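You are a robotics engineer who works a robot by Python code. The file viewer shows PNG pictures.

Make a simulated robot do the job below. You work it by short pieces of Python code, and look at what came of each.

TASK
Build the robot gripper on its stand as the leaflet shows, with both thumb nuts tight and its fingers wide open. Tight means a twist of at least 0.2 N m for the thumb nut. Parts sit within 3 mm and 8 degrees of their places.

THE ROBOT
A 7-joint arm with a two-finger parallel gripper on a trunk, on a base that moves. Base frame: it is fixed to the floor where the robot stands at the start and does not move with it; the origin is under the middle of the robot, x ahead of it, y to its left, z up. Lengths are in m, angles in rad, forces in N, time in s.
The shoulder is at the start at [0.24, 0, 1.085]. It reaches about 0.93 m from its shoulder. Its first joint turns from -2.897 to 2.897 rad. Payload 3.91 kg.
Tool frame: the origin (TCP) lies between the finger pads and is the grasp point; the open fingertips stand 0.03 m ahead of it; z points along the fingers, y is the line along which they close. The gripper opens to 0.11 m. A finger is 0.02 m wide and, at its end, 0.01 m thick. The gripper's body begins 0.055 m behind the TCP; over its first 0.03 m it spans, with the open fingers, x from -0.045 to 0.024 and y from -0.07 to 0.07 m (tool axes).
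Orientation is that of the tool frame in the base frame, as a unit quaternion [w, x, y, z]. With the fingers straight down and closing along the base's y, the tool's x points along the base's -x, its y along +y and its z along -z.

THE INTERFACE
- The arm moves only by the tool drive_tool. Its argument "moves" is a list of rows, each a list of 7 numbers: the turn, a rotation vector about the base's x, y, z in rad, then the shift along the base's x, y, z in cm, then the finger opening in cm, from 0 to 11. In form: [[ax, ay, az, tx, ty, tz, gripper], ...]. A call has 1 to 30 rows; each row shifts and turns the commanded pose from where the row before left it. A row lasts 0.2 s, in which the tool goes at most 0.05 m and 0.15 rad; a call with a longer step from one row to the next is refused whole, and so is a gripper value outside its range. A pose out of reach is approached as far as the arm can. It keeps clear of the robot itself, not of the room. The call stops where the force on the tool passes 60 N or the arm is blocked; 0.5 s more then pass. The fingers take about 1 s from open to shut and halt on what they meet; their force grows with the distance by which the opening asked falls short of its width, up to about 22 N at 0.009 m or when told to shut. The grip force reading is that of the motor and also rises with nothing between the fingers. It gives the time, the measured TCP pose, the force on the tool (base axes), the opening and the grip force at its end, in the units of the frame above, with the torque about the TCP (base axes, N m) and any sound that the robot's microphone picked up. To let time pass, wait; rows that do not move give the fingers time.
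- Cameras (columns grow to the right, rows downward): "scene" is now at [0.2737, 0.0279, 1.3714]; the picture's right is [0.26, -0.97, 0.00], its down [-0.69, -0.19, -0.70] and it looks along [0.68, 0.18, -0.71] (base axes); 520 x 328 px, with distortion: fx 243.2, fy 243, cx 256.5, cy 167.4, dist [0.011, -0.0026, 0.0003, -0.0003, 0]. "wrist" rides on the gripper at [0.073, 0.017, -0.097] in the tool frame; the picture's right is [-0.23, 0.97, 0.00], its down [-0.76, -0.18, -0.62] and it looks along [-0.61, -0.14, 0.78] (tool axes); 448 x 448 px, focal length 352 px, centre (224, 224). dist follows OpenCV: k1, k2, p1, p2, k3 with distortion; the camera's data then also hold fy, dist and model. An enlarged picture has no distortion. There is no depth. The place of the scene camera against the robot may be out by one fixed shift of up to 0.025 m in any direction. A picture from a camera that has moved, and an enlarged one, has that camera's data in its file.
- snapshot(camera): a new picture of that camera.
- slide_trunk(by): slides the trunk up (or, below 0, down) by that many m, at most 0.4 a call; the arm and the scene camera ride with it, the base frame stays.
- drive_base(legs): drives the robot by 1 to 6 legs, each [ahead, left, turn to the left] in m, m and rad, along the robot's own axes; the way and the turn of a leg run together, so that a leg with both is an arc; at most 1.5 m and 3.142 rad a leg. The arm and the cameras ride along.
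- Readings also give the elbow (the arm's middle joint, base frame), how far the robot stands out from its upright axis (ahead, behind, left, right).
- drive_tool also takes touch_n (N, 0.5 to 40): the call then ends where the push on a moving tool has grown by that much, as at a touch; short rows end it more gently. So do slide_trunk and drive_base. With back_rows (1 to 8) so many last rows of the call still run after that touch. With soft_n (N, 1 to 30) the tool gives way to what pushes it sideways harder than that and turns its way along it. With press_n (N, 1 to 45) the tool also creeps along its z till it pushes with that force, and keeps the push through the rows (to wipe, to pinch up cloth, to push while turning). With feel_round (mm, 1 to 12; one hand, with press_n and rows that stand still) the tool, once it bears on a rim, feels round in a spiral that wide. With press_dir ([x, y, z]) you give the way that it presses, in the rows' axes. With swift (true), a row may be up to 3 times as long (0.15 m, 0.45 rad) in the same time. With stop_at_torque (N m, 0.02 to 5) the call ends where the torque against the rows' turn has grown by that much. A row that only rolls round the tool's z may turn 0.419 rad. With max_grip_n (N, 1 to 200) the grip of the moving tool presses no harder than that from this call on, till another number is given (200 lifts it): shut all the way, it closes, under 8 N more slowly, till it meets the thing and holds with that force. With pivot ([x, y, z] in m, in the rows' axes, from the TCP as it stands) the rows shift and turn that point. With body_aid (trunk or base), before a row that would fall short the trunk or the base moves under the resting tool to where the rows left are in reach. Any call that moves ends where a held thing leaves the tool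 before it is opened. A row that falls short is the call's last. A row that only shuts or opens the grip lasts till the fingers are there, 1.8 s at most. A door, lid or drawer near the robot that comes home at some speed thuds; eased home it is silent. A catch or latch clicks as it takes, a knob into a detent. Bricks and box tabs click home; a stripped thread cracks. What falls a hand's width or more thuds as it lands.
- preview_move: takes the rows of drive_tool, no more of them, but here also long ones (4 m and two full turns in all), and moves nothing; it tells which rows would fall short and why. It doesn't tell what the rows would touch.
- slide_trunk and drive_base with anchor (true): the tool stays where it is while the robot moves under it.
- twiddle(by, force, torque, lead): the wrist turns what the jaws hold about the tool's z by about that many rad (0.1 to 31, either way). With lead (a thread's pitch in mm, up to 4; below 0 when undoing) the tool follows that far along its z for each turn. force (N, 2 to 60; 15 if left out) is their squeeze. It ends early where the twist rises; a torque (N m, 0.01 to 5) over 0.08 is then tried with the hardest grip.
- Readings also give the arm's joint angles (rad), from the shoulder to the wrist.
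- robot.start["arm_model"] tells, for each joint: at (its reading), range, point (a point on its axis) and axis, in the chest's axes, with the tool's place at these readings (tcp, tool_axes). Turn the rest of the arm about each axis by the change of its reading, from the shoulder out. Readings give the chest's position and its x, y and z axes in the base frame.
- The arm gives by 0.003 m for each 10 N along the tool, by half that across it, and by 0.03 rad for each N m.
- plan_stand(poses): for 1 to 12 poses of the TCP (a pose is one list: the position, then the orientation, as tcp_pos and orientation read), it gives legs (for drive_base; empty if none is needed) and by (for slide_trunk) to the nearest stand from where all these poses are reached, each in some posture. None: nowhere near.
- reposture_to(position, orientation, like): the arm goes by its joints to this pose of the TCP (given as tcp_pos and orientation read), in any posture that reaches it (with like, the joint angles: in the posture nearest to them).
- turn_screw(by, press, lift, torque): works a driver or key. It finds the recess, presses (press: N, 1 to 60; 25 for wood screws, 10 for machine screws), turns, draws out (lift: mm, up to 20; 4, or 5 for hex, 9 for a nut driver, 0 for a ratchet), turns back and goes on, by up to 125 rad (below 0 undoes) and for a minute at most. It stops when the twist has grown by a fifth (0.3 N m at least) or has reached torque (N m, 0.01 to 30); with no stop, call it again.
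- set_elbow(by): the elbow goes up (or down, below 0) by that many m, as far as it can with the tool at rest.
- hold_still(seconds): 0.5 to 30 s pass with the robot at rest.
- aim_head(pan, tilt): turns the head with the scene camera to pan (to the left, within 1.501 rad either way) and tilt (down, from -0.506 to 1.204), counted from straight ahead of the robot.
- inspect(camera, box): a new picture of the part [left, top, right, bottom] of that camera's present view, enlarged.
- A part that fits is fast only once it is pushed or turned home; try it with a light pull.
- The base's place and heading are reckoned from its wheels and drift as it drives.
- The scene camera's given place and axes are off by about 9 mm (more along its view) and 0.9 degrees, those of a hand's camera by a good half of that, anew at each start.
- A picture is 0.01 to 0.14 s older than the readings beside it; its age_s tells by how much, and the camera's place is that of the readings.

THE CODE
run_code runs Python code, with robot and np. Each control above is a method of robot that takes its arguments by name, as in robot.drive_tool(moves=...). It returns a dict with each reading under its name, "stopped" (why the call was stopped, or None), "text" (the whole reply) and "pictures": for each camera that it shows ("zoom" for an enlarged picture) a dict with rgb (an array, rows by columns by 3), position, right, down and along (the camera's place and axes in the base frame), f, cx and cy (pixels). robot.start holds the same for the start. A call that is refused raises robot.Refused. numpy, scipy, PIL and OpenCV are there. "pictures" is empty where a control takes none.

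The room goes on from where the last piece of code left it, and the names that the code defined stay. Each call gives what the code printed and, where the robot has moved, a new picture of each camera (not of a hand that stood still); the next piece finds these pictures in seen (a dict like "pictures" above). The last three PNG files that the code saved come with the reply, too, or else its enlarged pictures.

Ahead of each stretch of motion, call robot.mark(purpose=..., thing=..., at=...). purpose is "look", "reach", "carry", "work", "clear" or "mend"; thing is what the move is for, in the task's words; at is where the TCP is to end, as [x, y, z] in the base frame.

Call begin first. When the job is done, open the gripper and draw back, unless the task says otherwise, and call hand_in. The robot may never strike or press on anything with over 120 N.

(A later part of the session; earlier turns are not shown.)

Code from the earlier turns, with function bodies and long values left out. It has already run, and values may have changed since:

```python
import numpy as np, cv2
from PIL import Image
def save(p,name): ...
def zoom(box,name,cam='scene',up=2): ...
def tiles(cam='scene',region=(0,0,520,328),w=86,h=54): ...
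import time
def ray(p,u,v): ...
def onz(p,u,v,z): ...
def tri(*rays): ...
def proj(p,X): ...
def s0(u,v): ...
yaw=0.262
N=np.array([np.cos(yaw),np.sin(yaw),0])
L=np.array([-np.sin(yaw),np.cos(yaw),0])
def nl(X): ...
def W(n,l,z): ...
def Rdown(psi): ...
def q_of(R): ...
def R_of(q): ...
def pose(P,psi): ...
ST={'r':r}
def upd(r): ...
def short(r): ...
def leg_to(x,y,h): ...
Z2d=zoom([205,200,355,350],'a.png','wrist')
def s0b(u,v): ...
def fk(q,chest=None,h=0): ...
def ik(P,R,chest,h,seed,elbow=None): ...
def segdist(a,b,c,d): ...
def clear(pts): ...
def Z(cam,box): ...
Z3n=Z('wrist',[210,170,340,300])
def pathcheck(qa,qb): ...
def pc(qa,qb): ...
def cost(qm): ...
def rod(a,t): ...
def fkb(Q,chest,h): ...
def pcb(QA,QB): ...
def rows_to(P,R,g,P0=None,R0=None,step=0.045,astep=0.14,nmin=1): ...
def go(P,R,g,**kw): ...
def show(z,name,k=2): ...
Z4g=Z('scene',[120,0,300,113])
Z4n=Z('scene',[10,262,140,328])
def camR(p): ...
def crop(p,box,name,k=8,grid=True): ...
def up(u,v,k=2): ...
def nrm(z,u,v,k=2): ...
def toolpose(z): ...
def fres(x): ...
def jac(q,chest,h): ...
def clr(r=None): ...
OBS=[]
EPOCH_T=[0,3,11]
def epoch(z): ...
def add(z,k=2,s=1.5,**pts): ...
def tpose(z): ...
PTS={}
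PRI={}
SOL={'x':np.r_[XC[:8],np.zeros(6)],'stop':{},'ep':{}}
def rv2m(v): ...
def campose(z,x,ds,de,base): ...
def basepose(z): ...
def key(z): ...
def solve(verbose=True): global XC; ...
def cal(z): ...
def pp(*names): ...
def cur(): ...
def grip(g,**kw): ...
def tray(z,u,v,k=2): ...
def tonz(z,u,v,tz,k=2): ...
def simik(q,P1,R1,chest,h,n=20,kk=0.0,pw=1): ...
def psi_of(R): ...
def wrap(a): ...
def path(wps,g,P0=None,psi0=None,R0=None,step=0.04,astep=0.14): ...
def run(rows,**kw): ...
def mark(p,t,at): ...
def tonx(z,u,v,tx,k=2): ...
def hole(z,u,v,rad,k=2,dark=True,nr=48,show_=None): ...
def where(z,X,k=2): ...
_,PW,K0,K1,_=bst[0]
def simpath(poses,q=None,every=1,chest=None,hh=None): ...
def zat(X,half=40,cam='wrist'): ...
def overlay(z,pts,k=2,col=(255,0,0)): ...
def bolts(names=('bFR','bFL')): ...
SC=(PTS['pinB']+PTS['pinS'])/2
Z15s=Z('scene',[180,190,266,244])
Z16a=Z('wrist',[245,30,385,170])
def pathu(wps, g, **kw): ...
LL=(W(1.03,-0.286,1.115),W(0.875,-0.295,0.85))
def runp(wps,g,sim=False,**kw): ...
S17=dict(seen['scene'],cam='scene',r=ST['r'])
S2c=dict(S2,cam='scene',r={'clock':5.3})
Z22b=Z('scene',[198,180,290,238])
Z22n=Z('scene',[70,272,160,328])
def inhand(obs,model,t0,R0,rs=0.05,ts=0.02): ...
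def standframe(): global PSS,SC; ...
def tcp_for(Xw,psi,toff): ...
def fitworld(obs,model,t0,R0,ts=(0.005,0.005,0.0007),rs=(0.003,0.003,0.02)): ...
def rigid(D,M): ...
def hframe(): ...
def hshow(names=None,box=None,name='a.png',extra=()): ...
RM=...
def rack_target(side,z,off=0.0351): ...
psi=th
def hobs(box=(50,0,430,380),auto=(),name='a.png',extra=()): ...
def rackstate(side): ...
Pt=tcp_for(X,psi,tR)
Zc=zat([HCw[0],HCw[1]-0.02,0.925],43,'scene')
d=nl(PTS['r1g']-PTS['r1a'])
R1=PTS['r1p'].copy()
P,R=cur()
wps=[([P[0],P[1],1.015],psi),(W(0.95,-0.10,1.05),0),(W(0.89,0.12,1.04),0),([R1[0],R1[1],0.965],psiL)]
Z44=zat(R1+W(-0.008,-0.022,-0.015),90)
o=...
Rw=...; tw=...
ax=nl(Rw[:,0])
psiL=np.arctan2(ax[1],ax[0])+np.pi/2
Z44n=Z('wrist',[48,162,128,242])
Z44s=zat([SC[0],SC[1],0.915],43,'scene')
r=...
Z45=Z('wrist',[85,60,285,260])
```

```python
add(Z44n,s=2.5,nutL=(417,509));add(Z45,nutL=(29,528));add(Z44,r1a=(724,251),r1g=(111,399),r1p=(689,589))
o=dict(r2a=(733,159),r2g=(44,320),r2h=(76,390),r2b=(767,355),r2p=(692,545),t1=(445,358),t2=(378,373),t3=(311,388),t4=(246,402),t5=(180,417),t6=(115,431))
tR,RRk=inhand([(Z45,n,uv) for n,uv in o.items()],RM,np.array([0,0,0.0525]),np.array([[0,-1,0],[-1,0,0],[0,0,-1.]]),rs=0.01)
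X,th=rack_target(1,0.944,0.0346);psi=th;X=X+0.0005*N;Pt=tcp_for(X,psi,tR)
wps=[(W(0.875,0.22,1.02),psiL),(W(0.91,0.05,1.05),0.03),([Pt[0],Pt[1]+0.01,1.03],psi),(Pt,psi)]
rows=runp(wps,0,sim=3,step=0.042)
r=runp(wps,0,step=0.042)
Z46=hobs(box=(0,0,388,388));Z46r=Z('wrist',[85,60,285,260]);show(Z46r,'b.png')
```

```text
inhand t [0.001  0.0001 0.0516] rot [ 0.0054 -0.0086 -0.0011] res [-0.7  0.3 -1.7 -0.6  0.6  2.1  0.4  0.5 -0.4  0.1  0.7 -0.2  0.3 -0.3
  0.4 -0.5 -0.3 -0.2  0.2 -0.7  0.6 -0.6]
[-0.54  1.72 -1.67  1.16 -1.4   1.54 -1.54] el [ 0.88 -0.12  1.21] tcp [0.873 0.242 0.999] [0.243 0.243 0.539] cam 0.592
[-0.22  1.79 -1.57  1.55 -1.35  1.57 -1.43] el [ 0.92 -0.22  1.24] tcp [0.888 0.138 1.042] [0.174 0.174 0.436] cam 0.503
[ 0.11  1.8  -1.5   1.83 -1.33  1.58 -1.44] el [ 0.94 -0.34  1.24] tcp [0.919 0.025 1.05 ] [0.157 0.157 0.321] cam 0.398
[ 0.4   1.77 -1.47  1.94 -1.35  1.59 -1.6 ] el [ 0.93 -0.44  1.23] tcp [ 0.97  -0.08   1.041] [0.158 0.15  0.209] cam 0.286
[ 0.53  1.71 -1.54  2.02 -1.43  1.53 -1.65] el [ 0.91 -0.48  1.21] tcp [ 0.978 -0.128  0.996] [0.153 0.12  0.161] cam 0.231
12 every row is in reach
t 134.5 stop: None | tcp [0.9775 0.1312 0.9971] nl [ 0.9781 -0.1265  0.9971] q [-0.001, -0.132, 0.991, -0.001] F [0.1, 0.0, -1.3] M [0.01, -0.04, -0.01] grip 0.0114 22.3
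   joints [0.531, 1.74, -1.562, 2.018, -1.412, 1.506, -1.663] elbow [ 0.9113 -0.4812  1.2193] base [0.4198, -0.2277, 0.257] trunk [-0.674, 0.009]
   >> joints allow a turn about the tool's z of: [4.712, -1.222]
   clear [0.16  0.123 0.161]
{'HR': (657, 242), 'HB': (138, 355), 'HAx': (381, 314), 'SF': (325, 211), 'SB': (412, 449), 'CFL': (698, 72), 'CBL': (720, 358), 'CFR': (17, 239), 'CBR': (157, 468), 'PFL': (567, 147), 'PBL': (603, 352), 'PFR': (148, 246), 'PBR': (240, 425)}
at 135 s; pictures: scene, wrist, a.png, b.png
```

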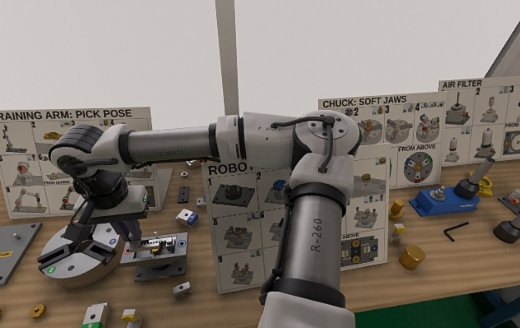

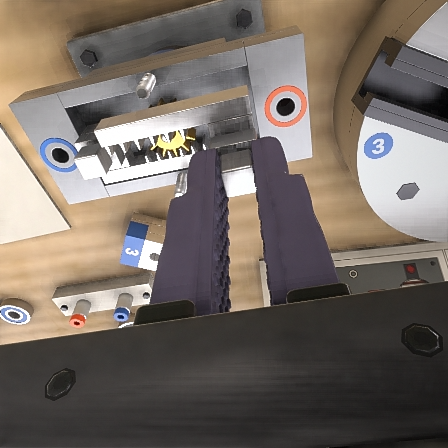

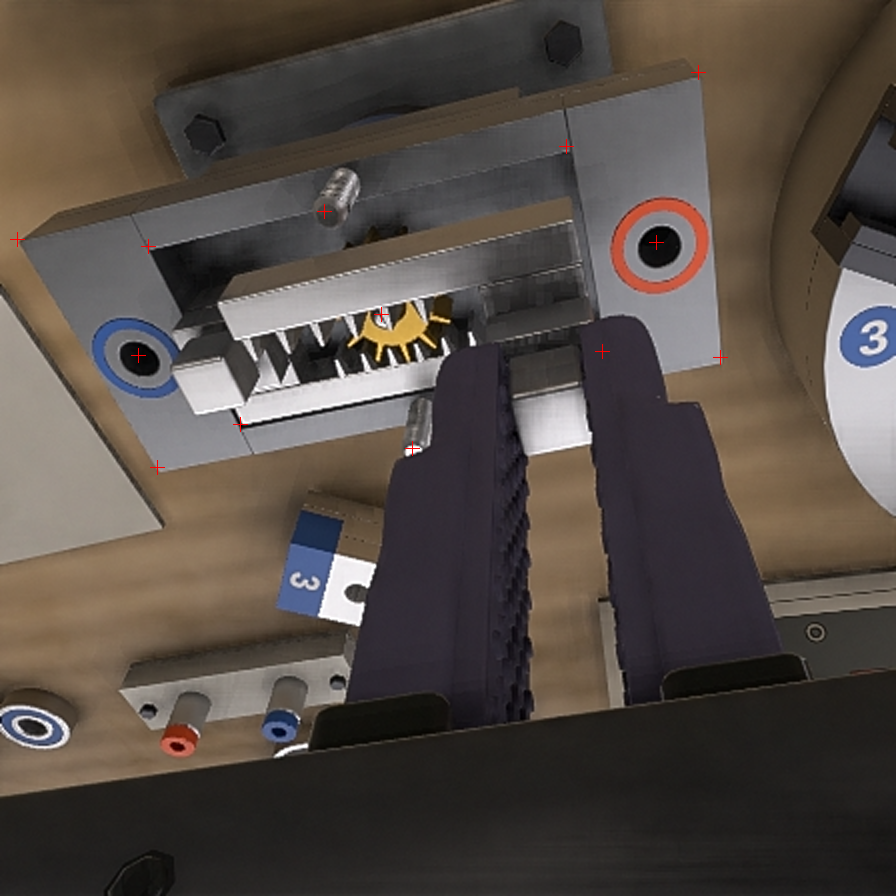

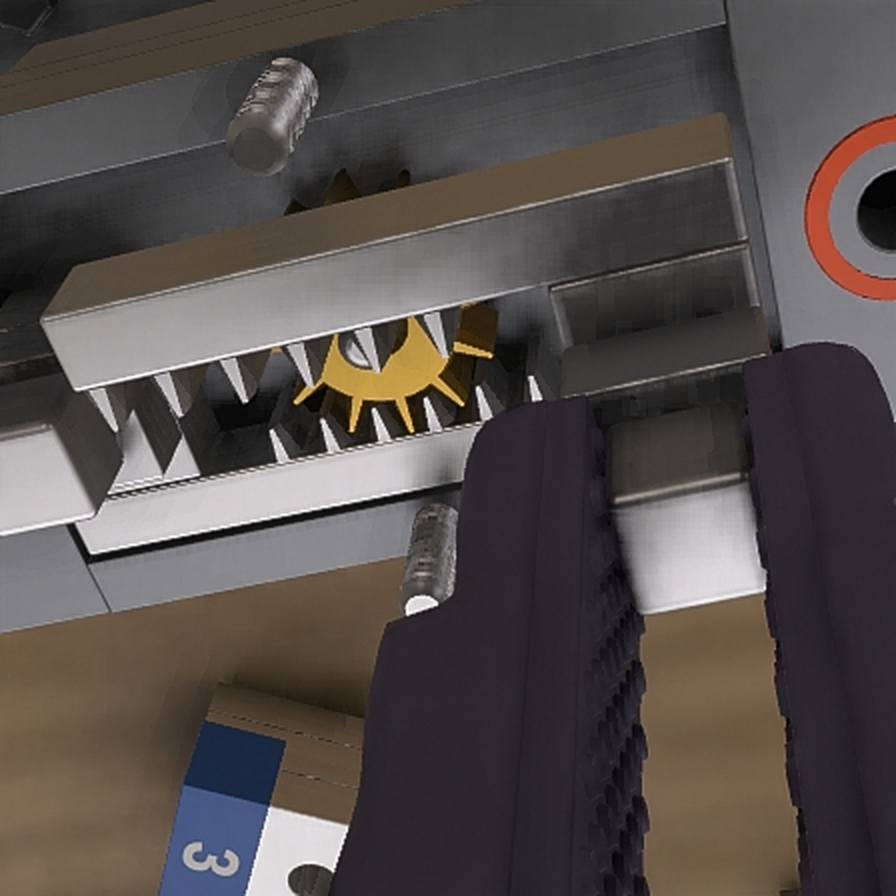

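```python
add(Z46,s=1.0,HR=(660,246),HB=(139,358),PFR=(149,249),PFL=(568,151),CFR=(21,241),CFL=(699,77),CBL=(722,361),CBR=(159,471),ftR=(178,746),ftB=(280,731));add(Z46r,s=2,SF=(256,150))
solve(False);o=rackstate(1);c,th=hframe();Rh=rv2m([0,0,th+yaw])
def rackmove(o,side,nn,ll,zz):
    d=Rh@np.array([nn-o['foot'][0],ll-o['foot'][1],zz-o['foot'][2]])/10;dps=float(-side*(o['r2g'][0]-o['r2a'][0])/61)
    print(d,dps);return [0,0,dps,*map(float,d)]
r=run([rackmove(o,1,0.6,34.6,3.5)+[0]],touch_n=3)
Z47=hobs(box=(0,0,388,388),auto=('HR','HB'));Z47r=Z('wrist',[85,60,285,260]);show(Z47r,'b.png')
```

```text
r2a [-21.6  43.1  36.7]; r2g [-21.3 -18.   37.2]; r2z [ 7.8 43.3 25.6]; t3 [-10.    2.7  37.1]; t4 [-10.   -3.6  37.1]; r2p [-0.1 34.7 59.4]; foot [-0.  34.6 25.3]; 
[ 0.0581  0.016  -2.1826] -0.0045600318933364335
t 135.9 stop: None | tcp [0.9784 0.1294 0.9754] nl [ 0.9785 -0.1284  0.9754] q [-0.001, -0.132, 0.991, -0.001] F [0.2, -0.3, -1.3] M [0.03, 0.02, -0.02] grip 0.0114 22.2
   joints [0.525, 1.716, -1.604, 2.021, -1.454, 1.48, -1.658] elbow [ 0.9094 -0.4815  1.2101] base [0.4198, -0.2277, 0.257] trunk [-0.674, 0.009]
   >> joints allow a turn about the tool's z of: [4.712, -1.222]
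   clear [0.152 0.11  0.161]
{'HR': (676, 285), 'HB': (100, 405), 'HAx': (368, 364), 'SF': (302, 257), 'SB': (403, 512), 'CFL': (726, 99), 'CBL': (744, 409), 'CFR': (-39, 281), 'CBR': (125, 523), 'PFL': (576, 181), 'PBL': (614, 402), 'PFR': (108, 288), 'PBR': (215, 478)}
HR [676.1633 284.7158] [673.8 287.4] (43.4, 49.6, 0.16)
HB [ 99.3313 405.1212] [ 99.2 407. ] (32.4, 47.9, 0.22)
at 136 s; pictures: scene, wrist, a.png, b.png
```

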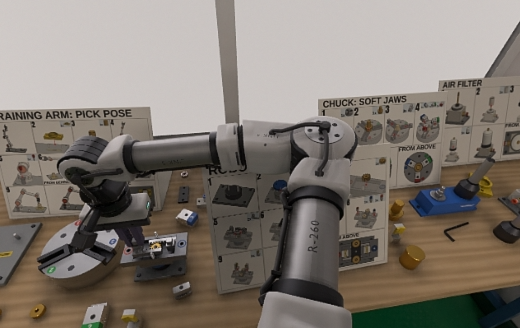

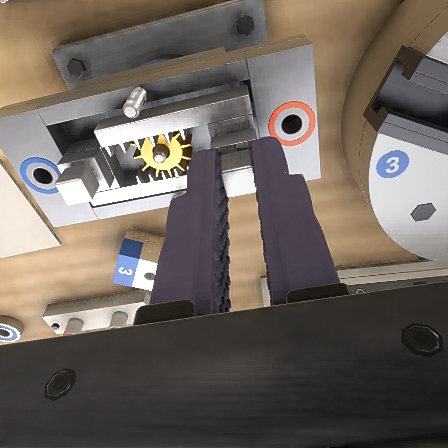

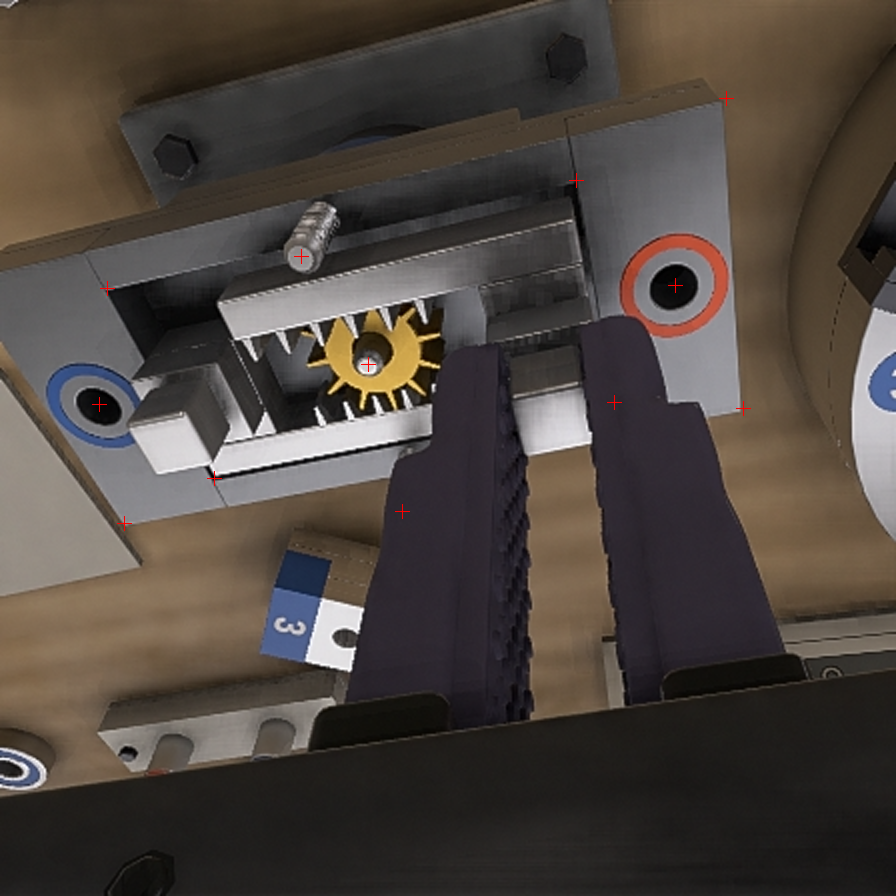

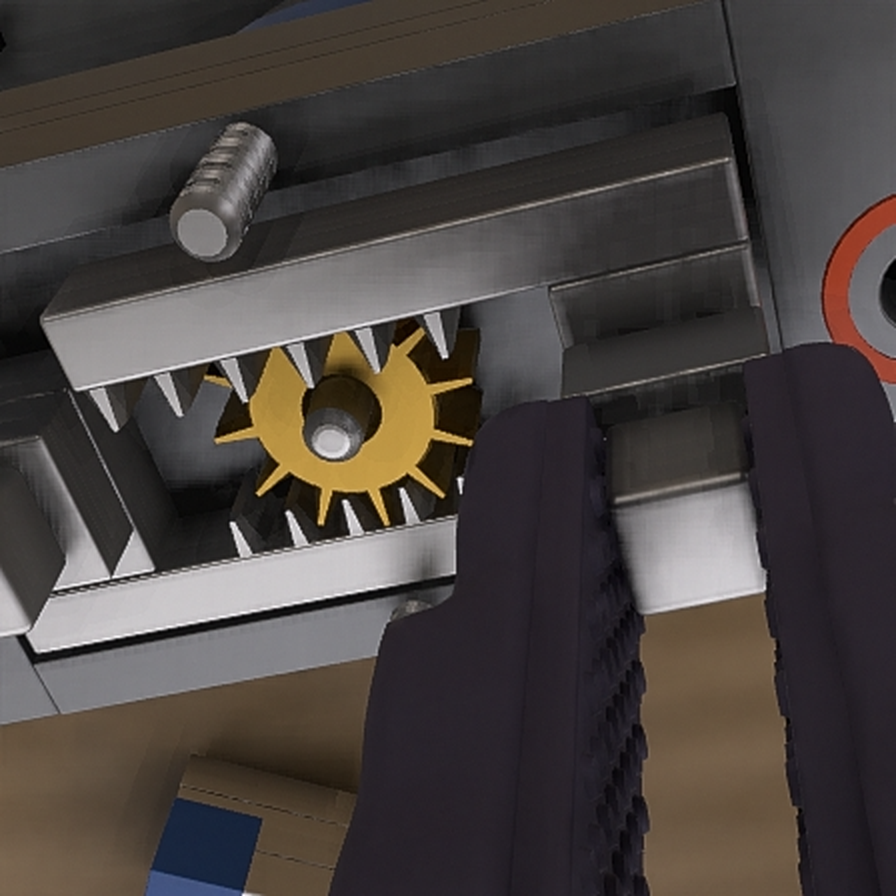

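```python
add(Z47,s=1.0,PFR=(108,290),CFL=(723,101),CBL=(741,411),CBR=(125,525));add(Z47r,SF=(203,233),HAx=(329,440),PFL=(737,86))
solve(False);o=rackstate(1)
r=run([rackmove(o,1,0.6,34.6,2.0)+[0],[0,0,0,0,0,-0.3,0],[0,0,0,0,0,-1.3,0]],touch_n=5)
Z48r=Z('wrist',[85,60,285,260]);show(Z48r,'b.png')
```

```text
r2a [-21.2  43.   14.7]; r2g [-20.8 -18.1  15.2]; r2z [ 8.2 43.3  3.6]; t3 [-9.6  2.7 15.1]; t4 [-9.5 -3.6 15.1]; r2p [ 0.3 34.7 37.4]; foot [ 0.4 34.6  3.4]; 
[ 0.0164  0.0071 -0.1351] -0.005790059627241514
t 137.6 stop: stopped in row 3: the force on the tool changed by as much as was asked; the commanded pose now lies on the row's line, as far along as the tool got | tcp [0.9789 0.1305 0.9605] nl [ 0.9793 -0.1275  0.9605] q [-0.001, -0.127, 0.992, -0.001] F [-0.3, -0.8, 0.3] M [0.04, -0.01, 0.01] grip 0.0114 22.1
   joints [0.52, 1.698, -1.632, 2.021, -1.482, 1.461, -1.646] elbow [ 0.9143 -0.4804  1.2002] base [0.4198, -0.2277, 0.257] trunk [-0.673, 0.009]
   >> joints allow a turn about the tool's z of: [4.712, -1.222]
   >> stopped in row 3: the force on the tool changed by as much as was asked; the commanded pose now lies on the row's line, as far along as the tool got
   clear [0.146 0.102 0.162]
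at 138 s; pictures: scene, wrist, b.png
```

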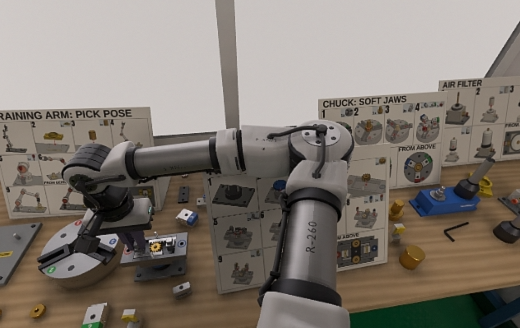

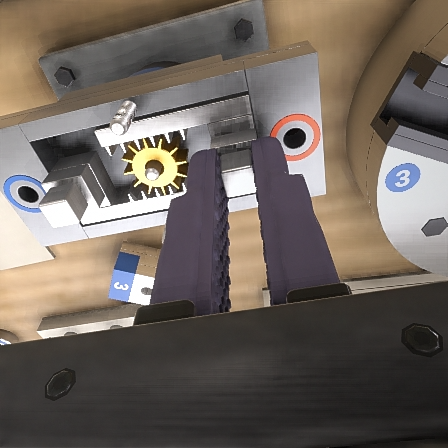

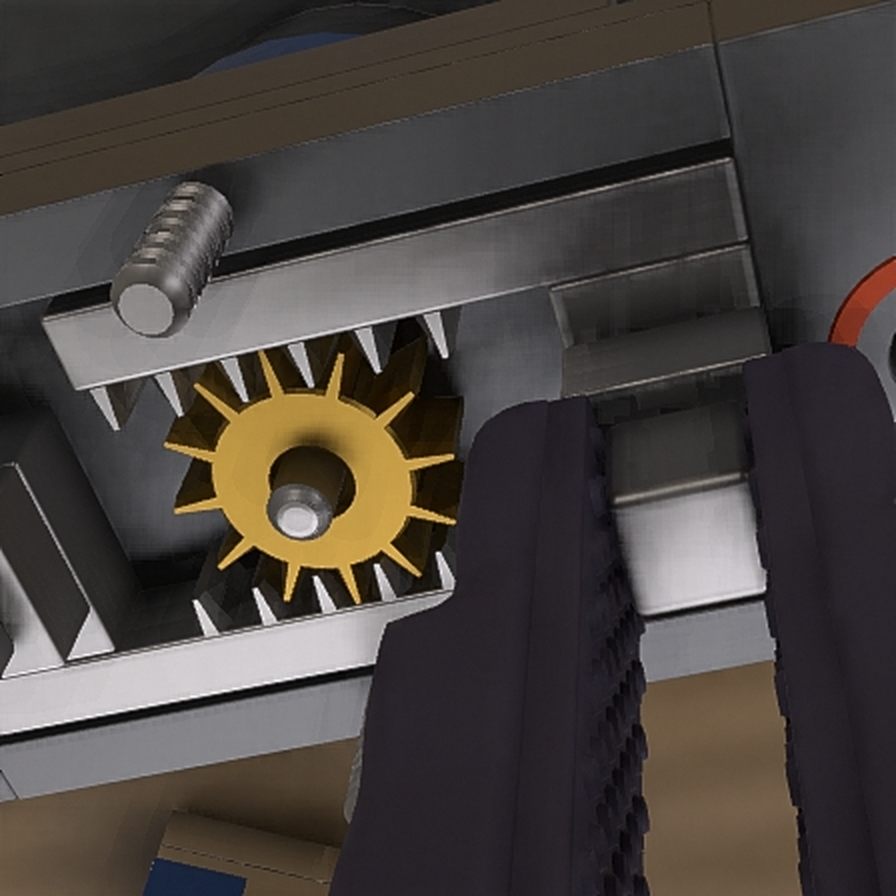

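```python
mark('clear','rack (left)',[Pt[0],Pt[1],1.02])
r=grip(2.2)
def toolray(z,u,v):
    o,d=ray(cal(z),*up(u,v));Rt=R_of(z['r']['orientation']).as_matrix();return Rt.T@(o-np.array(z['r']['tcp_pos'])),Rt.T@d
for uv in [(268,92),(211,152),(265,209),(322,150),(394,90),(608,90),(442,215),(648,200),(648,322),(465,322),(470,385)]:
    o,d=toolray(Z4g,*uv);print(uv,[np.round(o+d*(y-o[1])/d[1],3) for y in (-0.07,0,0.04)])
for uv in [(0,110),(262,130),(215,285),(120,305),(0,280),(50,45),(783,35)]:
    o,d=toolray(Zc,*uv);print(uv,[np.round(o+d*(x-o[0])/d[0],3) for x in (0.024,0.10)])
Zl1=Z('scene',[110,95,196,149]);Zl2=Z('scene',[125,160,215,217]);show(Zl1,'a.png');show(Zl2,'b.png');show(Z22b,'c.png')
```

```text
t 138.3 stop: None | tcp [0.9789 0.1305 0.9605] nl [ 0.9793 -0.1275  0.9605] q [-0.001, -0.127, 0.992, -0.001] F [-0.1, 0.2, -0.4] M [0.01, -0.03, 0.0] grip 0.0224 0.0
   joints [0.52, 1.698, -1.632, 2.021, -1.482, 1.461, -1.646] elbow [ 0.9143 -0.4804  1.2002] base [0.4198, -0.2277, 0.257] trunk [-0.673, 0.009]
   >> mean force: [-0.11, -0.1, 0.24]
   >> joints allow a turn about the tool's z of: [4.712, -1.222]
(268, 92) [array([ 0.064, -0.07 , -0.144]), array([ 0.069,  0.   , -0.133]), array([ 0.072,  0.04 , -0.127])]
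(211, 152) [array([ 0.083, -0.07 , -0.13 ]), array([ 0.09 ,  0.   , -0.117]), array([ 0.095,  0.04 , -0.11 ])]
(265, 209) [array([ 0.071, -0.07 , -0.115]), array([ 0.077,  0.   , -0.1  ]), array([ 0.081,  0.04 , -0.091])]
(322, 150) [array([ 0.052, -0.07 , -0.13 ]), array([ 0.055,  0.   , -0.116]), array([ 0.057,  0.04 , -0.109])]
(394, 90) [array([ 0.029, -0.07 , -0.144]), array([ 0.029,  0.   , -0.133]), array([ 0.029,  0.04 , -0.127])]
(608, 90) [array([-0.033, -0.07 , -0.142]), array([-0.042, -0.   , -0.131]), array([-0.047,  0.04 , -0.124])]
(442, 215) [array([ 0.02 , -0.07 , -0.111]), array([ 0.019,  0.   , -0.095]), array([ 0.018,  0.04 , -0.086])]
(648, 200) [array([-0.043, -0.07 , -0.112]), array([-0.053,  0.   , -0.097]), array([-0.059,  0.04 , -0.088])]
(648, 322) [array([-0.041, -0.07 , -0.076]), array([-0.051,  0.   , -0.056]), array([-0.057,  0.04 , -0.044])]
(465, 322) [array([ 0.018, -0.07 , -0.08 ]), array([ 0.016,  0.   , -0.06 ]), array([ 0.015,  0.04 , -0.048])]
(470, 385) [array([ 0.019, -0.07 , -0.061]), array([ 0.017,  0.   , -0.038]), array([ 0.017,  0.04 , -0.024])]
(0, 110) [array([ 0.024,  0.065, -0.062]), array([ 0.1  ,  0.012, -0.159])]
(262, 130) [array([ 0.024,  0.028, -0.049]), array([ 0.1  , -0.015, -0.149])]
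(215, 285) [array([ 0.024,  0.048, -0.007]), array([ 0.1  , -0.   , -0.118])]
(120, 305) [array([ 0.024,  0.065, -0.004]), array([ 0.1  ,  0.012, -0.116])]
(0, 280) [array([ 0.024,  0.081, -0.016]), array([ 0.1  ,  0.024, -0.125])]
(50, 45) [array([ 0.024,  0.052, -0.076]), array([ 0.1  ,  0.003, -0.17 ])]
(783, 35) [array([ 0.024, -0.057, -0.058]), array([ 0.1  , -0.08 , -0.157])]
at 138 s; pictures: scene, wrist, a.png, b.png, c.png
```

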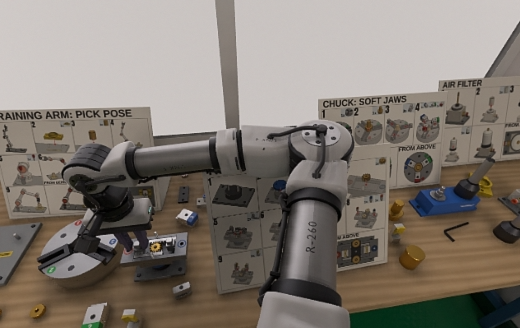

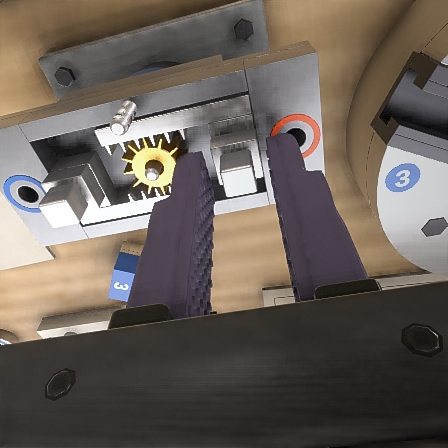

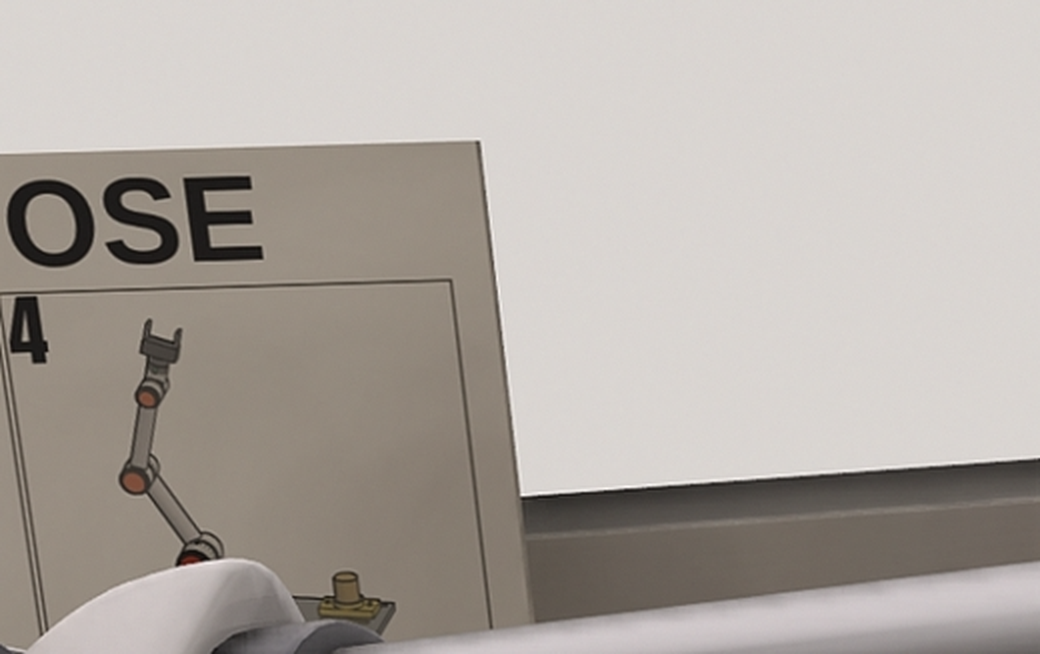

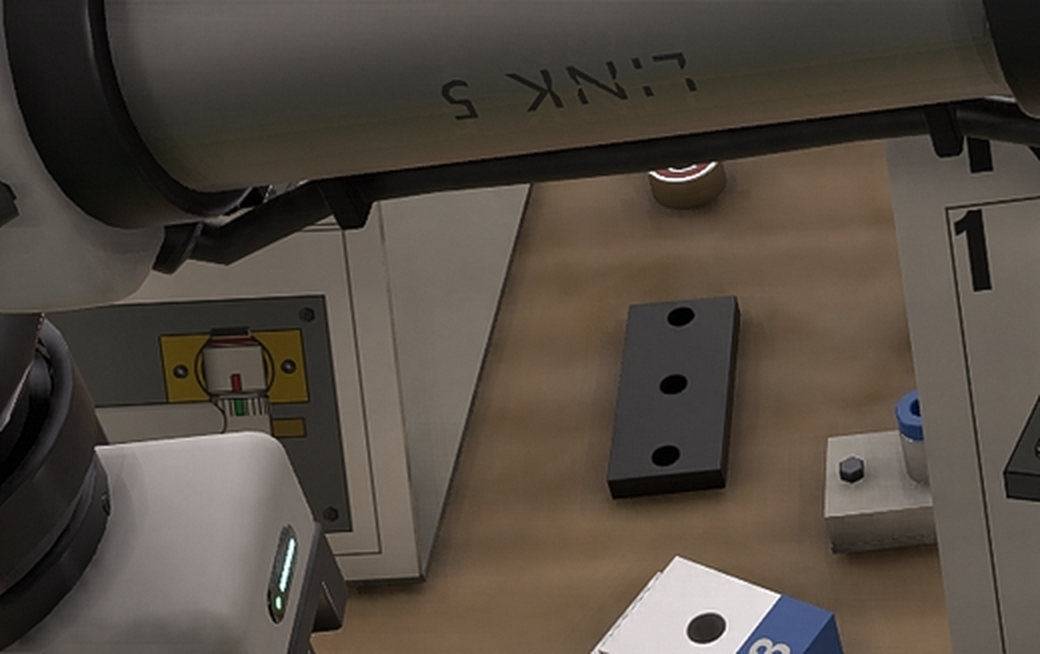

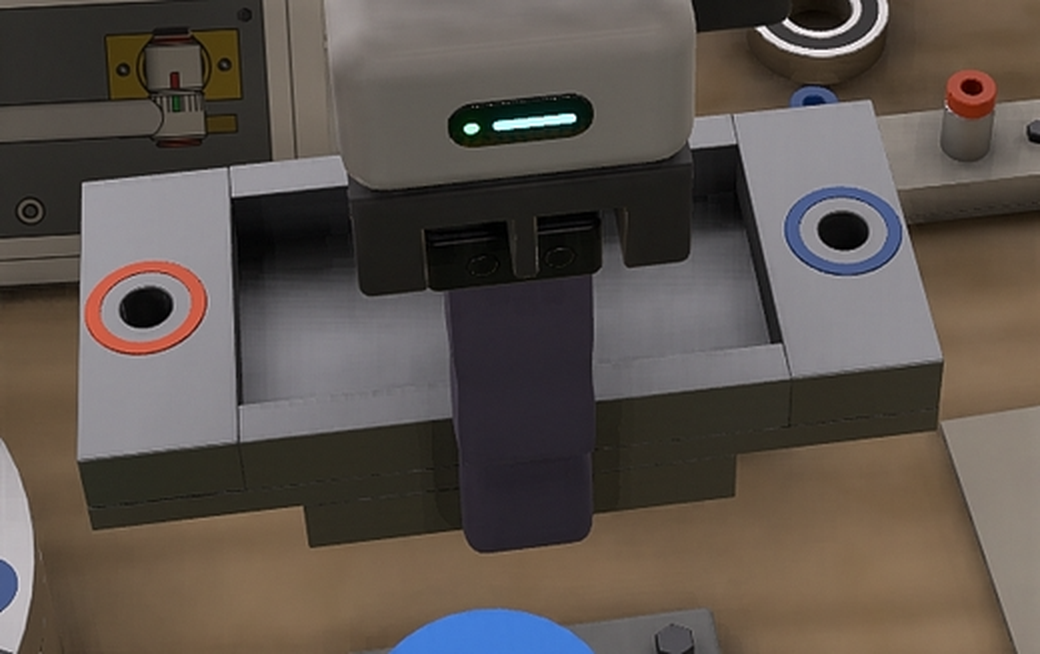

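```python
add(Zl2,s1=(665,455),s2=(673,384),s3=(681,316),rkL=(851,466),j3=(706,628));solve(False);pp('s1','s2','s3','ftB','ftR')
L2B=onz(cal(Zl2),*up(422,578),0.853);L2T,e=tri(ray(cal(Zl1),*up(479,141)),ray(cal(S17),219.3,155.7),ray(cal(S2c),204.3,70));print(nl(L2B),nl(L2T),e)
print(nl(onz(cal(Z16a),*up(0,893),0.852)),nl(onz(cal(Z15s),*up(78,21),0.852)))
c=cal(Zl2);print([nl(onz(c,*up(*uv),0.858)) for uv in [(629,304),(738,296),(725,471),(608,481)]])
import itertools
def boxpts(x,y,z,n=6): return np.array(list(itertools.product(np.linspace(*x,n),np.linspace(*y,n),np.linspace(*z,n))))
def handpts(g):
    return {'body':boxpts((-0.026,0.026),(-0.07,0.07),(-0.11,-0.055),8),'side':boxpts((-0.047,-0.02),(-0.035,0.035),(-0.11,-0.06)),'cam':boxpts((0.055,0.097),(-0.005,0.042),(-0.135,-0.098)),
     'wrist':np.array([[0.04*np.cos(a),0.04*np.sin(a),z] for a in np.linspace(0,6.28,16) for z in np.linspace(-0.24,-0.11,6)]),
     'fing':np.vstack([boxpts((-0.011,0.011),(s*g/2,s*(g/2+0.015)),(-0.055,0.03)) for s in (1,-1)])}
def boarddist(X,B,T,side):
    u=(T-B)/np.linalg.norm(T-B);v=L*side;v=v-u*(v@u);v/=np.linalg.norm(v);D=X-B
    a=np.clip(D@u,0,np.linalg.norm(T-B));b=np.clip(D@v,0,0.42);return np.linalg.norm(D-a[:,None]*u-b[:,None]*v,axis=1).min()
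def handclear(P,R,g=0.075):
    return {k:(round(boarddist(P+R.apply(v),L2B,L2T,1),3),round(boarddist(P+R.apply(v),LL[1],LL[0],-1),3)) for k,v in handpts(g).items()}
S2p=PTS['s2'].copy();S2p[2]=0.8805
for ps in (-90,0,90,-180): print(ps,{k:float(v[0]) for k,v in handclear(S2p,Rdown(yaw+np.radians(ps))).items()})
```

```text
s1 [ 1.1713 -0.1981  0.8581] [0.4 0.4 0.5]
s2 [ 1.1975 -0.1983  0.858 ] [0.4 0.4 0.5]
s3 [ 1.2236 -0.1985  0.8581] [0.5 0.4 0.5]
ftB [ 1.1517 -0.2701  0.8878] [0.4 0.3 0.4]
ftR [ 1.1516 -0.314   0.8878] [0.4 0.3 0.4]
[ 1.1421 -0.1374  0.853 ] [ 1.2821 -0.151   1.1199] [0.0014168019800496227, 0.0021981207060863743, 0.0019090177620012594]
[ 1.2293 -0.1429  0.852 ] [ 1.3324 -0.1517  0.852 ]
[array([ 1.2305, -0.1837,  0.858 ]), array([ 1.2294, -0.2141,  0.858 ]), array([ 1.1634, -0.2142,  0.858 ]), array([ 1.1643, -0.1836,  0.858 ])]
-90 {'body': 0.028, 'side': 0.074, 'cam': 0.0, 'wrist': 0.017, 'fing': 0.048}
0 {'body': 0.0, 'side': 0.019, 'cam': 0.06, 'wrist': 0.018, 'fing': 0.004}
90 {'body': 0.028, 'side': 0.008, 'cam': 0.109, 'wrist': 0.017, 'fing': 0.048}
-180 {'body': 0.0, 'side': 0.024, 'cam': 0.052, 'wrist': 0.016, 'fing': 0.004}
at 138 s; pictures: none, as the robot has not moved
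```

```python
def simpath(poses,q=None,every=1,chest=None,hh=None):
    r=ST['r'];q=np.array(r['joint angles']) if q is None else q
    chest=np.array(r['chest position']) if chest is None else chest;hh=r['robot x, y, heading'][2] if hh is None else hh
    for i,(P,R) in enumerate(poses[1:]):
        ln=np.linalg.norm(P-jac(q,chest,hh)[1])+1e-6
        q=simik(q,P,R,chest,hh,n=3,kk=K1+K0/ln,pw=PW)[-1];pts,Rt=fk(q,chest,hh)
        if i%every==0 or i==len(poses)-2:
            hc=handclear(P,R);print(np.round(q,2),'el',np.round(nl(pts[3]),2),'tcp',np.round(nl(pts[7]),3),np.array(clear(pts)),'hand L/main',min(v[0] for v in hc.values()),min(v[1] for v in hc.values()))
    return q
LT=(W(1.028,-0.290,1.115),W(1.033,-0.705,1.115));LL=(W(1.028,-0.290,1.115),W(0.873,-0.299,0.85));LR=(W(1.033,-0.705,1.115),W(0.88,-0.72,0.85))
psiS=-1.5*np.pi-0.007
for sn,sl in ((0.62,0.12),(0.64,0.18)):
    c=W(sn-0.1,sl,1.158);P1=W(1.02,-0.13,1.07)
    q,pts,e=ik(P1,Rdown(yaw-2.2),c,yaw,np.array([1.4,1.7,-1.4,1.8,-1.3,1.6,-0.5]),W(0.7,-0.25,1.22))
    rows,poses=path([(W(1.10,-0.19,1.06),-3.7),(W(1.18,-0.206,1.0),psiS),(W(1.1975,-0.205,0.94),psiS),(W(1.1975,-0.205,0.88),psiS)],8,P0=P1,R0=Rdown(yaw-2.2),psi0=-2.2)
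    print(sn,sl);simpath(poses,q,4,c,yaw)
```

```text
0.62 0.12
[ 1.5   1.72 -1.39  1.83 -1.37  1.71 -0.44] el [ 0.68 -0.23  1.22] tcp [ 1.025 -0.137  1.07 ] [0.358 0.212 0.153] hand L/main 0.152 0.091
[ 1.45  1.77 -1.46  1.7  -1.35  1.66  0.  ] el [ 0.7  -0.23  1.23] tcp [ 1.051 -0.164  1.068] [0.353 0.194 0.128] hand L/main 0.137 0.055
[ 1.38  1.8  -1.52  1.55 -1.34  1.62  0.46] el [ 0.72 -0.22  1.24] tcp [ 1.082 -0.183  1.063] [0.336 0.179 0.119] hand L/main 0.115 0.047
[ 1.28  1.81 -1.58  1.4  -1.34  1.6   0.94] el [ 0.75 -0.21  1.24] tcp [ 1.116 -0.194  1.055] [0.312 0.168 0.13 ] hand L/main 0.066 0.06
[ 1.17  1.78 -1.64  1.25 -1.35  1.57  1.43] el [ 0.79 -0.19  1.23] tcp [ 1.15  -0.201  1.034] [0.283 0.152 0.151] hand L/main 0.04 0.077
[ 1.01  1.6  -1.74  1.02 -1.45  1.45  1.57] el [ 0.84 -0.17  1.16] tcp [ 1.197 -0.205  0.919] [0.225 0.106 0.19 ] hand L/main 0.012 0.141
[ 1.    1.55 -1.76  0.99 -1.49  1.4   1.56] el [ 0.84 -0.16  1.14] tcp [ 1.197 -0.205  0.88 ] [0.216 0.104 0.192] hand L/main 0.014 0.15
0.64 0.18
[ 1.58  1.7  -1.38  1.76 -1.41  1.73 -0.6 ] el [ 0.67 -0.18  1.21] tcp [ 1.025 -0.137  1.07 ] [0.375 0.217 0.153] hand L/main 0.152 0.091
[ 1.52  1.75 -1.45  1.62 -1.38  1.68 -0.15] el [ 0.69 -0.17  1.23] tcp [ 1.051 -0.164  1.068] [0.367 0.198 0.128] hand L/main 0.137 0.055
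[ 1.44  1.78 -1.52  1.47 -1.37  1.64  0.32] el [ 0.72 -0.16  1.23] tcp [ 1.082 -0.183  1.063] [0.349 0.184 0.119] hand L/main 0.115 0.047
[ 1.33  1.79 -1.58  1.31 -1.36  1.62  0.8 ] el [ 0.76 -0.15  1.24] tcp [ 1.116 -0.194  1.055] [0.325 0.175 0.13 ] hand L/main 0.066 0.06
[ 1.22  1.76 -1.64  1.15 -1.37  1.59  1.29] el [ 0.79 -0.14  1.22] tcp [ 1.15  -0.201  1.034] [0.298 0.161 0.151] hand L/main 0.04 0.077
[ 1.05  1.59 -1.72  0.91 -1.46  1.46  1.42] el [ 0.85 -0.12  1.16] tcp [ 1.197 -0.205  0.919] [0.25  0.127 0.19 ] hand L/main 0.012 0.141
[ 1.04  1.53 -1.74  0.88 -1.49  1.41  1.42] el [ 0.85 -0.11  1.14] tcp [ 1.197 -0.205  0.88 ] [0.243 0.126 0.192] hand L/main 0.014 0.15
at 138 s; pictures: none, as the robot has not moved
```

```python
mark('reach','black strap',[S2p[0],S2p[1],0.88])
P,R=cur()
r=runp([([P[0],P[1],1.015],psi),(W(0.99,-0.11,1.06),-0.6),(W(1.01,-0.11,1.07),-1.6)],[2.2,2.2,2.2,8.0],step=0.04)
Z49=Z('wrist',[130,0,330,200]);Z49s=zat([SC[0],SC[1],0.915],43,'scene')
P=W(0.37,0.13,0)
r=upd(robot.drive_base(legs=[leg_to(P[0],P[1],0.257)],anchor=True)); short(r);print(clr());EPOCH_T.append(r['clock']-0.2)
show(Z49s,'a.png')
```

```text
t 141.5 stop: None | tcp [1.0029 0.1551 1.0687] nl [ 1.0088 -0.11    1.0687] q [-0.001, 0.62, 0.785, -0.002] F [0.5, 0.0, -0.6] M [-0.02, 0.02, -0.01] grip 0.0798 0.0
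   joints [0.471, 1.92, -1.532, 1.843, -1.222, 1.515, -0.175] elbow [ 0.9047 -0.4547  1.284 ] base [0.4198, -0.2276, 0.257] trunk [-0.673, 0.009]
   >> joints allow a turn about the tool's z of: [3.142, -2.793]
   clear [0.211 0.178 0.181]
t 151.0 stop: None | tcp [1.0042 0.1613 1.0687] nl [ 1.0117 -0.1043  1.0687] q [0.0, 0.618, 0.786, -0.001] F [-0.7, 0.3, -0.1] M [0.0, -0.01, 0.0] grip 0.0798 0.0
   joints [1.501, 1.77, -1.412, 1.894, -1.33, 1.658, -1.127] elbow [ 0.6718 -0.2208  1.2358] base [0.3299, 0.2233, 0.264] trunk [-0.674, 0.008]
[0.377 0.238 0.188]
at 151 s; pictures: scene, wrist, a.png
```

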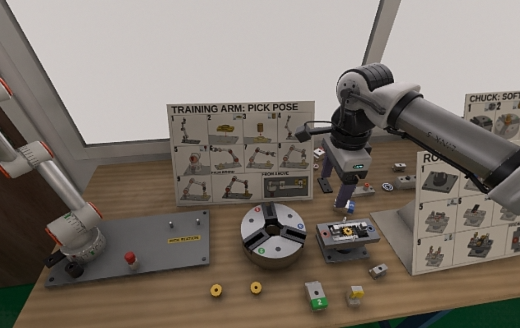

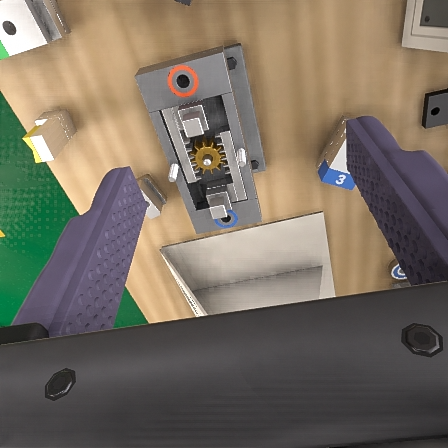

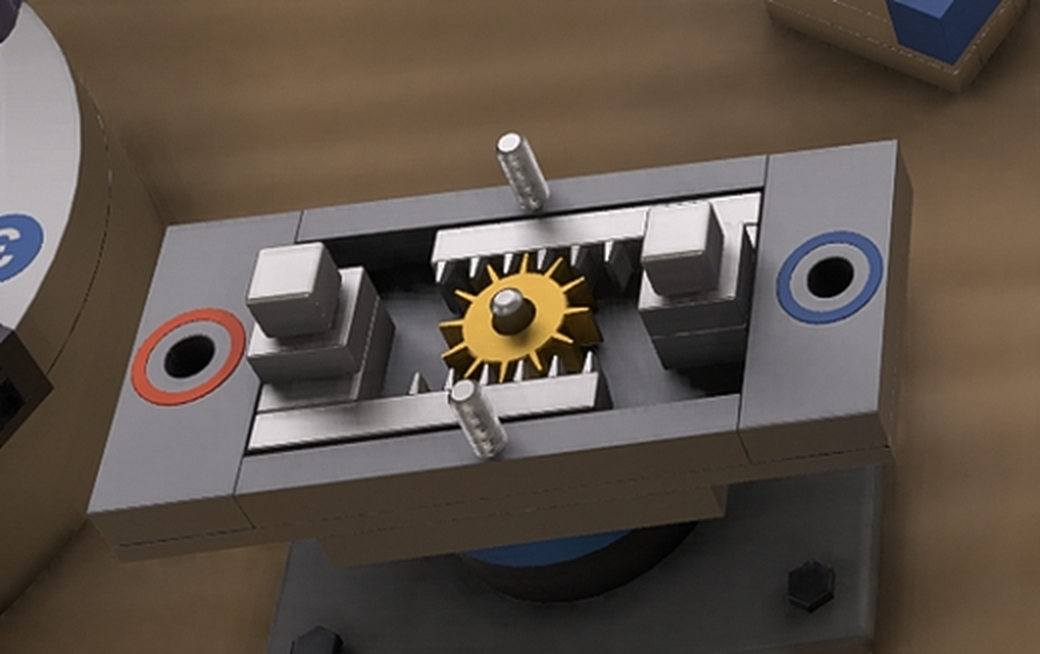

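```python
Z50=Z('wrist',[105,35,305,235]);Z50s=Z('scene',[305,212,391,266]);Z50t=Z('scene',[200,268,286,322]);Z50f=Z('wrist',[5,95,90,180]);Z50g=Z('scene',[300,262,400,325])
show(Z50,'a.png');show(Z50s,'b.png');show(Z50t,'c.png')
```

```text
at 151 s; pictures: a.png, b.png, c.png
```

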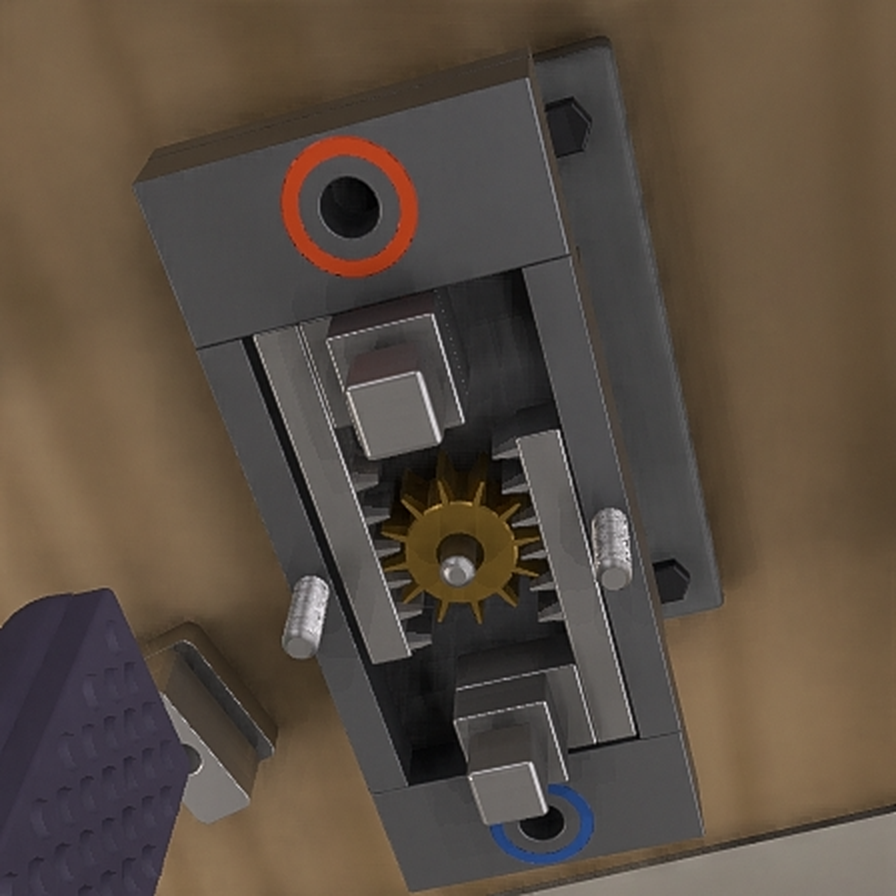

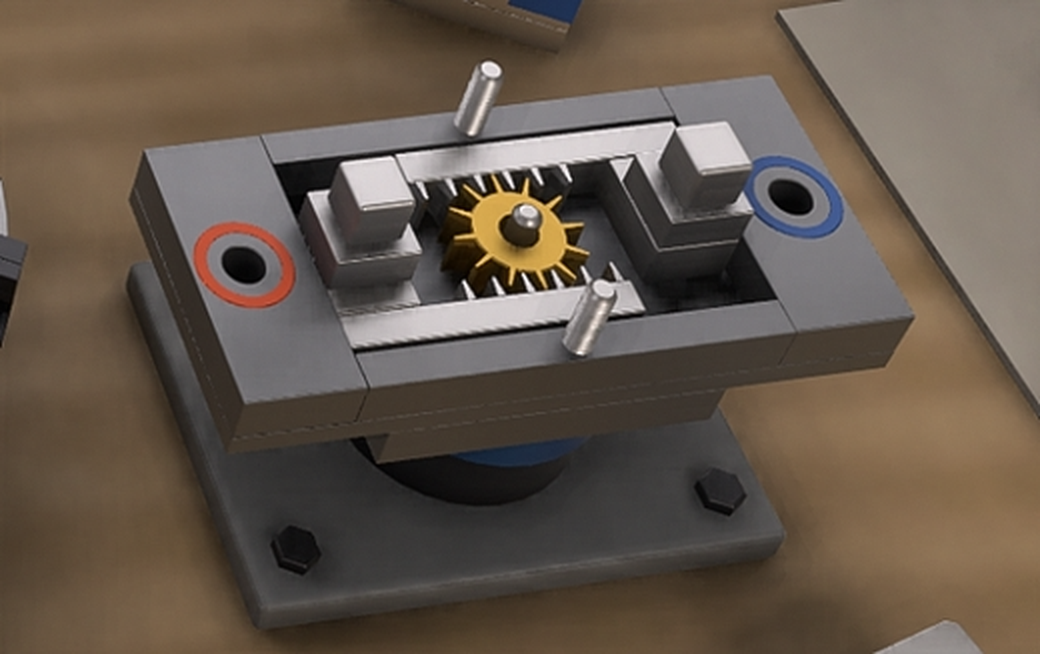

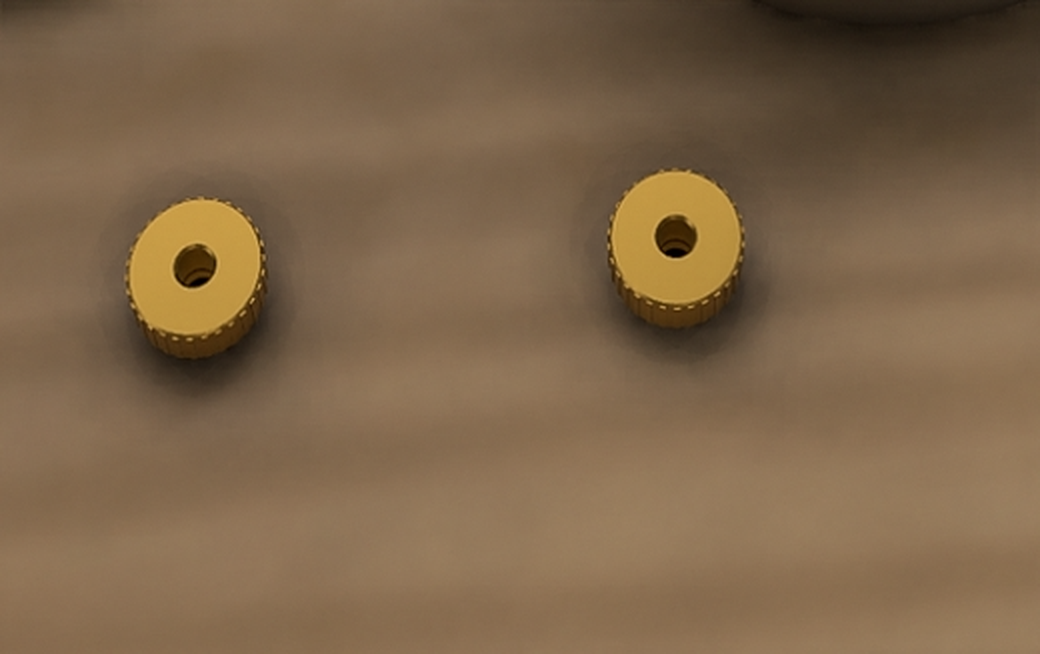

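```python
add(Z50,HR=(350,207),HAx=(456,572),SF=(298,646),SB=(615,578),CFL=(135,186),CBL=(528,78),CBR=(705,835),CFR=(411,891),PFL=(243,339),PBL=(522,268),PFR=(408,785),PBR=(639,738))
add(Z50s,HR=(244,265),HB=(792,197),HAx=(528,213),SF=(603,290),SB=(491,69),CBL=(145,150),CFL=(243,404),CFR=(914,317),CBR=(769,75),PFL=(356,353),PFR=(779,300),bFL=(295,546),bFR=(721,488))
add(Z50t,nutL=(195,266),nutR=(676,235))
OBS[:]=[o for o in OBS if not (o[1] in('r1a','r1g','r1p','gear','t1','t2','t3','t4','t5','t6','r2b','r2d','r2e','r2h','r2c'))]
t=time.time();solve();print(time.time()-t);pp('s1','s2','s3','nutL','nutR','HAx')
G5=dict(LT=LT,LL=LL,LR=LR,L2B=L2B,L2T=L2T)
def toep(X,e):
    de=SOL['ep'][e];c0=np.array([0.9,0.1,0]);return rv2m([0,0,de[2]])@(X-c0)+c0+np.array([de[0],de[1],0])
def updgeo():
    global LT,LL,LR,L2B,L2T
    LT,LL,LR=[tuple(toep(x,5) for x in G5[k]) for k in('LT','LL','LR')];L2B,L2T=toep(G5['L2B'],5),toep(G5['L2T'],5)
updgeo()
d=nl(PTS['s3']-PTS['s1']);psiS=np.arctan2(d[1],d[0])-1.5*np.pi
Sg=PTS['s2']-0.006*L
wps=[(W(1.09,-0.175,1.065),-3.4),([*(Sg-0.02*N)[:2],1.01],psiS+0.1),([*Sg[:2],0.945],psiS)]
rows=runp(wps,8.0,sim=4,step=0.04)
```

```text
rms 0.47 wrist [-0.0058 -0.0074  0.0074 -0.0031  0.0028 -0.0036  0.0097  0.0007] sd [0.0002 0.0001 0.0004 0.0008 0.0008 0.0007] scene [-0.0091  0.0055  0.0244 -0.0029  0.0046 -0.0091]
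ep {0: array([ 0.0055, -0.0001, -0.0043]), 1: array([ 0.0055, -0.0001, -0.0043]), 2: array([ 0.0025,  0.0007, -0.0027]), 3: array([ 0.0004, -0.0006, -0.003 ]), 4: array([ 0.002 , -0.    ,  0.0001]), 5: array([0.0011, 0.0031, 0.0003]), 6: array([0., 0., 0.])}
31.063051223754883
s1 [ 1.1734 -0.1953  0.858 ] [0.7 0.7 0.5]
s2 [ 1.1995 -0.1955  0.8578] [0.7 0.7 0.5]
s3 [ 1.2257 -0.1957  0.8579] [0.7 0.8 0.5]
nutL [0.9081 0.1701 0.8639] [0.7 0.6 0.8]
nutR [0.9007 0.0809 0.8642] [0.7 0.6 0.8]
HAx [ 0.9789 -0.1597  0.9267] [0.6 0.6 0.4]
[ 1.5   1.78 -1.43  1.86 -1.32  1.65 -1.02] el [ 0.67 -0.22  1.24] tcp [ 1.015 -0.111  1.07 ] [0.379 0.233 0.177] hand L/main 0.153 0.126
[ 1.47  1.82 -1.48  1.76 -1.31  1.61 -0.56] el [ 0.68 -0.21  1.25] tcp [ 1.034 -0.137  1.07 ] [0.378 0.215 0.15 ] hand L/main 0.144 0.093
[ 1.41  1.84 -1.54  1.63 -1.3   1.59 -0.1 ] el [ 0.7  -0.21  1.26] tcp [ 1.058 -0.159  1.068] [0.366 0.199 0.132] hand L/main 0.129 0.06
[ 1.33  1.85 -1.59  1.49 -1.29  1.58  0.38] el [ 0.73 -0.2   1.26] tcp [ 1.088 -0.174  1.065] [0.345 0.188 0.127] hand L/main 0.115 0.054
[ 1.23  1.84 -1.64  1.34 -1.3   1.57  0.86] el [ 0.76 -0.19  1.25] tcp [ 1.121 -0.185  1.056] [0.319 0.177 0.137] hand L/main 0.063 0.067
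[ 1.11  1.79 -1.7   1.14 -1.32  1.55  1.33] el [ 0.8  -0.17  1.23] tcp [ 1.161 -0.196  1.03 ] [0.284 0.156 0.159] hand L/main 0.032 0.085
[ 0.97  1.65 -1.76  0.92 -1.39  1.47  1.52] el [ 0.84 -0.15  1.18] tcp [ 1.2   -0.201  0.945] [0.241 0.121 0.19 ] hand L/main 0.011 0.131
24 every row is in reach
at 151 s; pictures: scene, wrist
```

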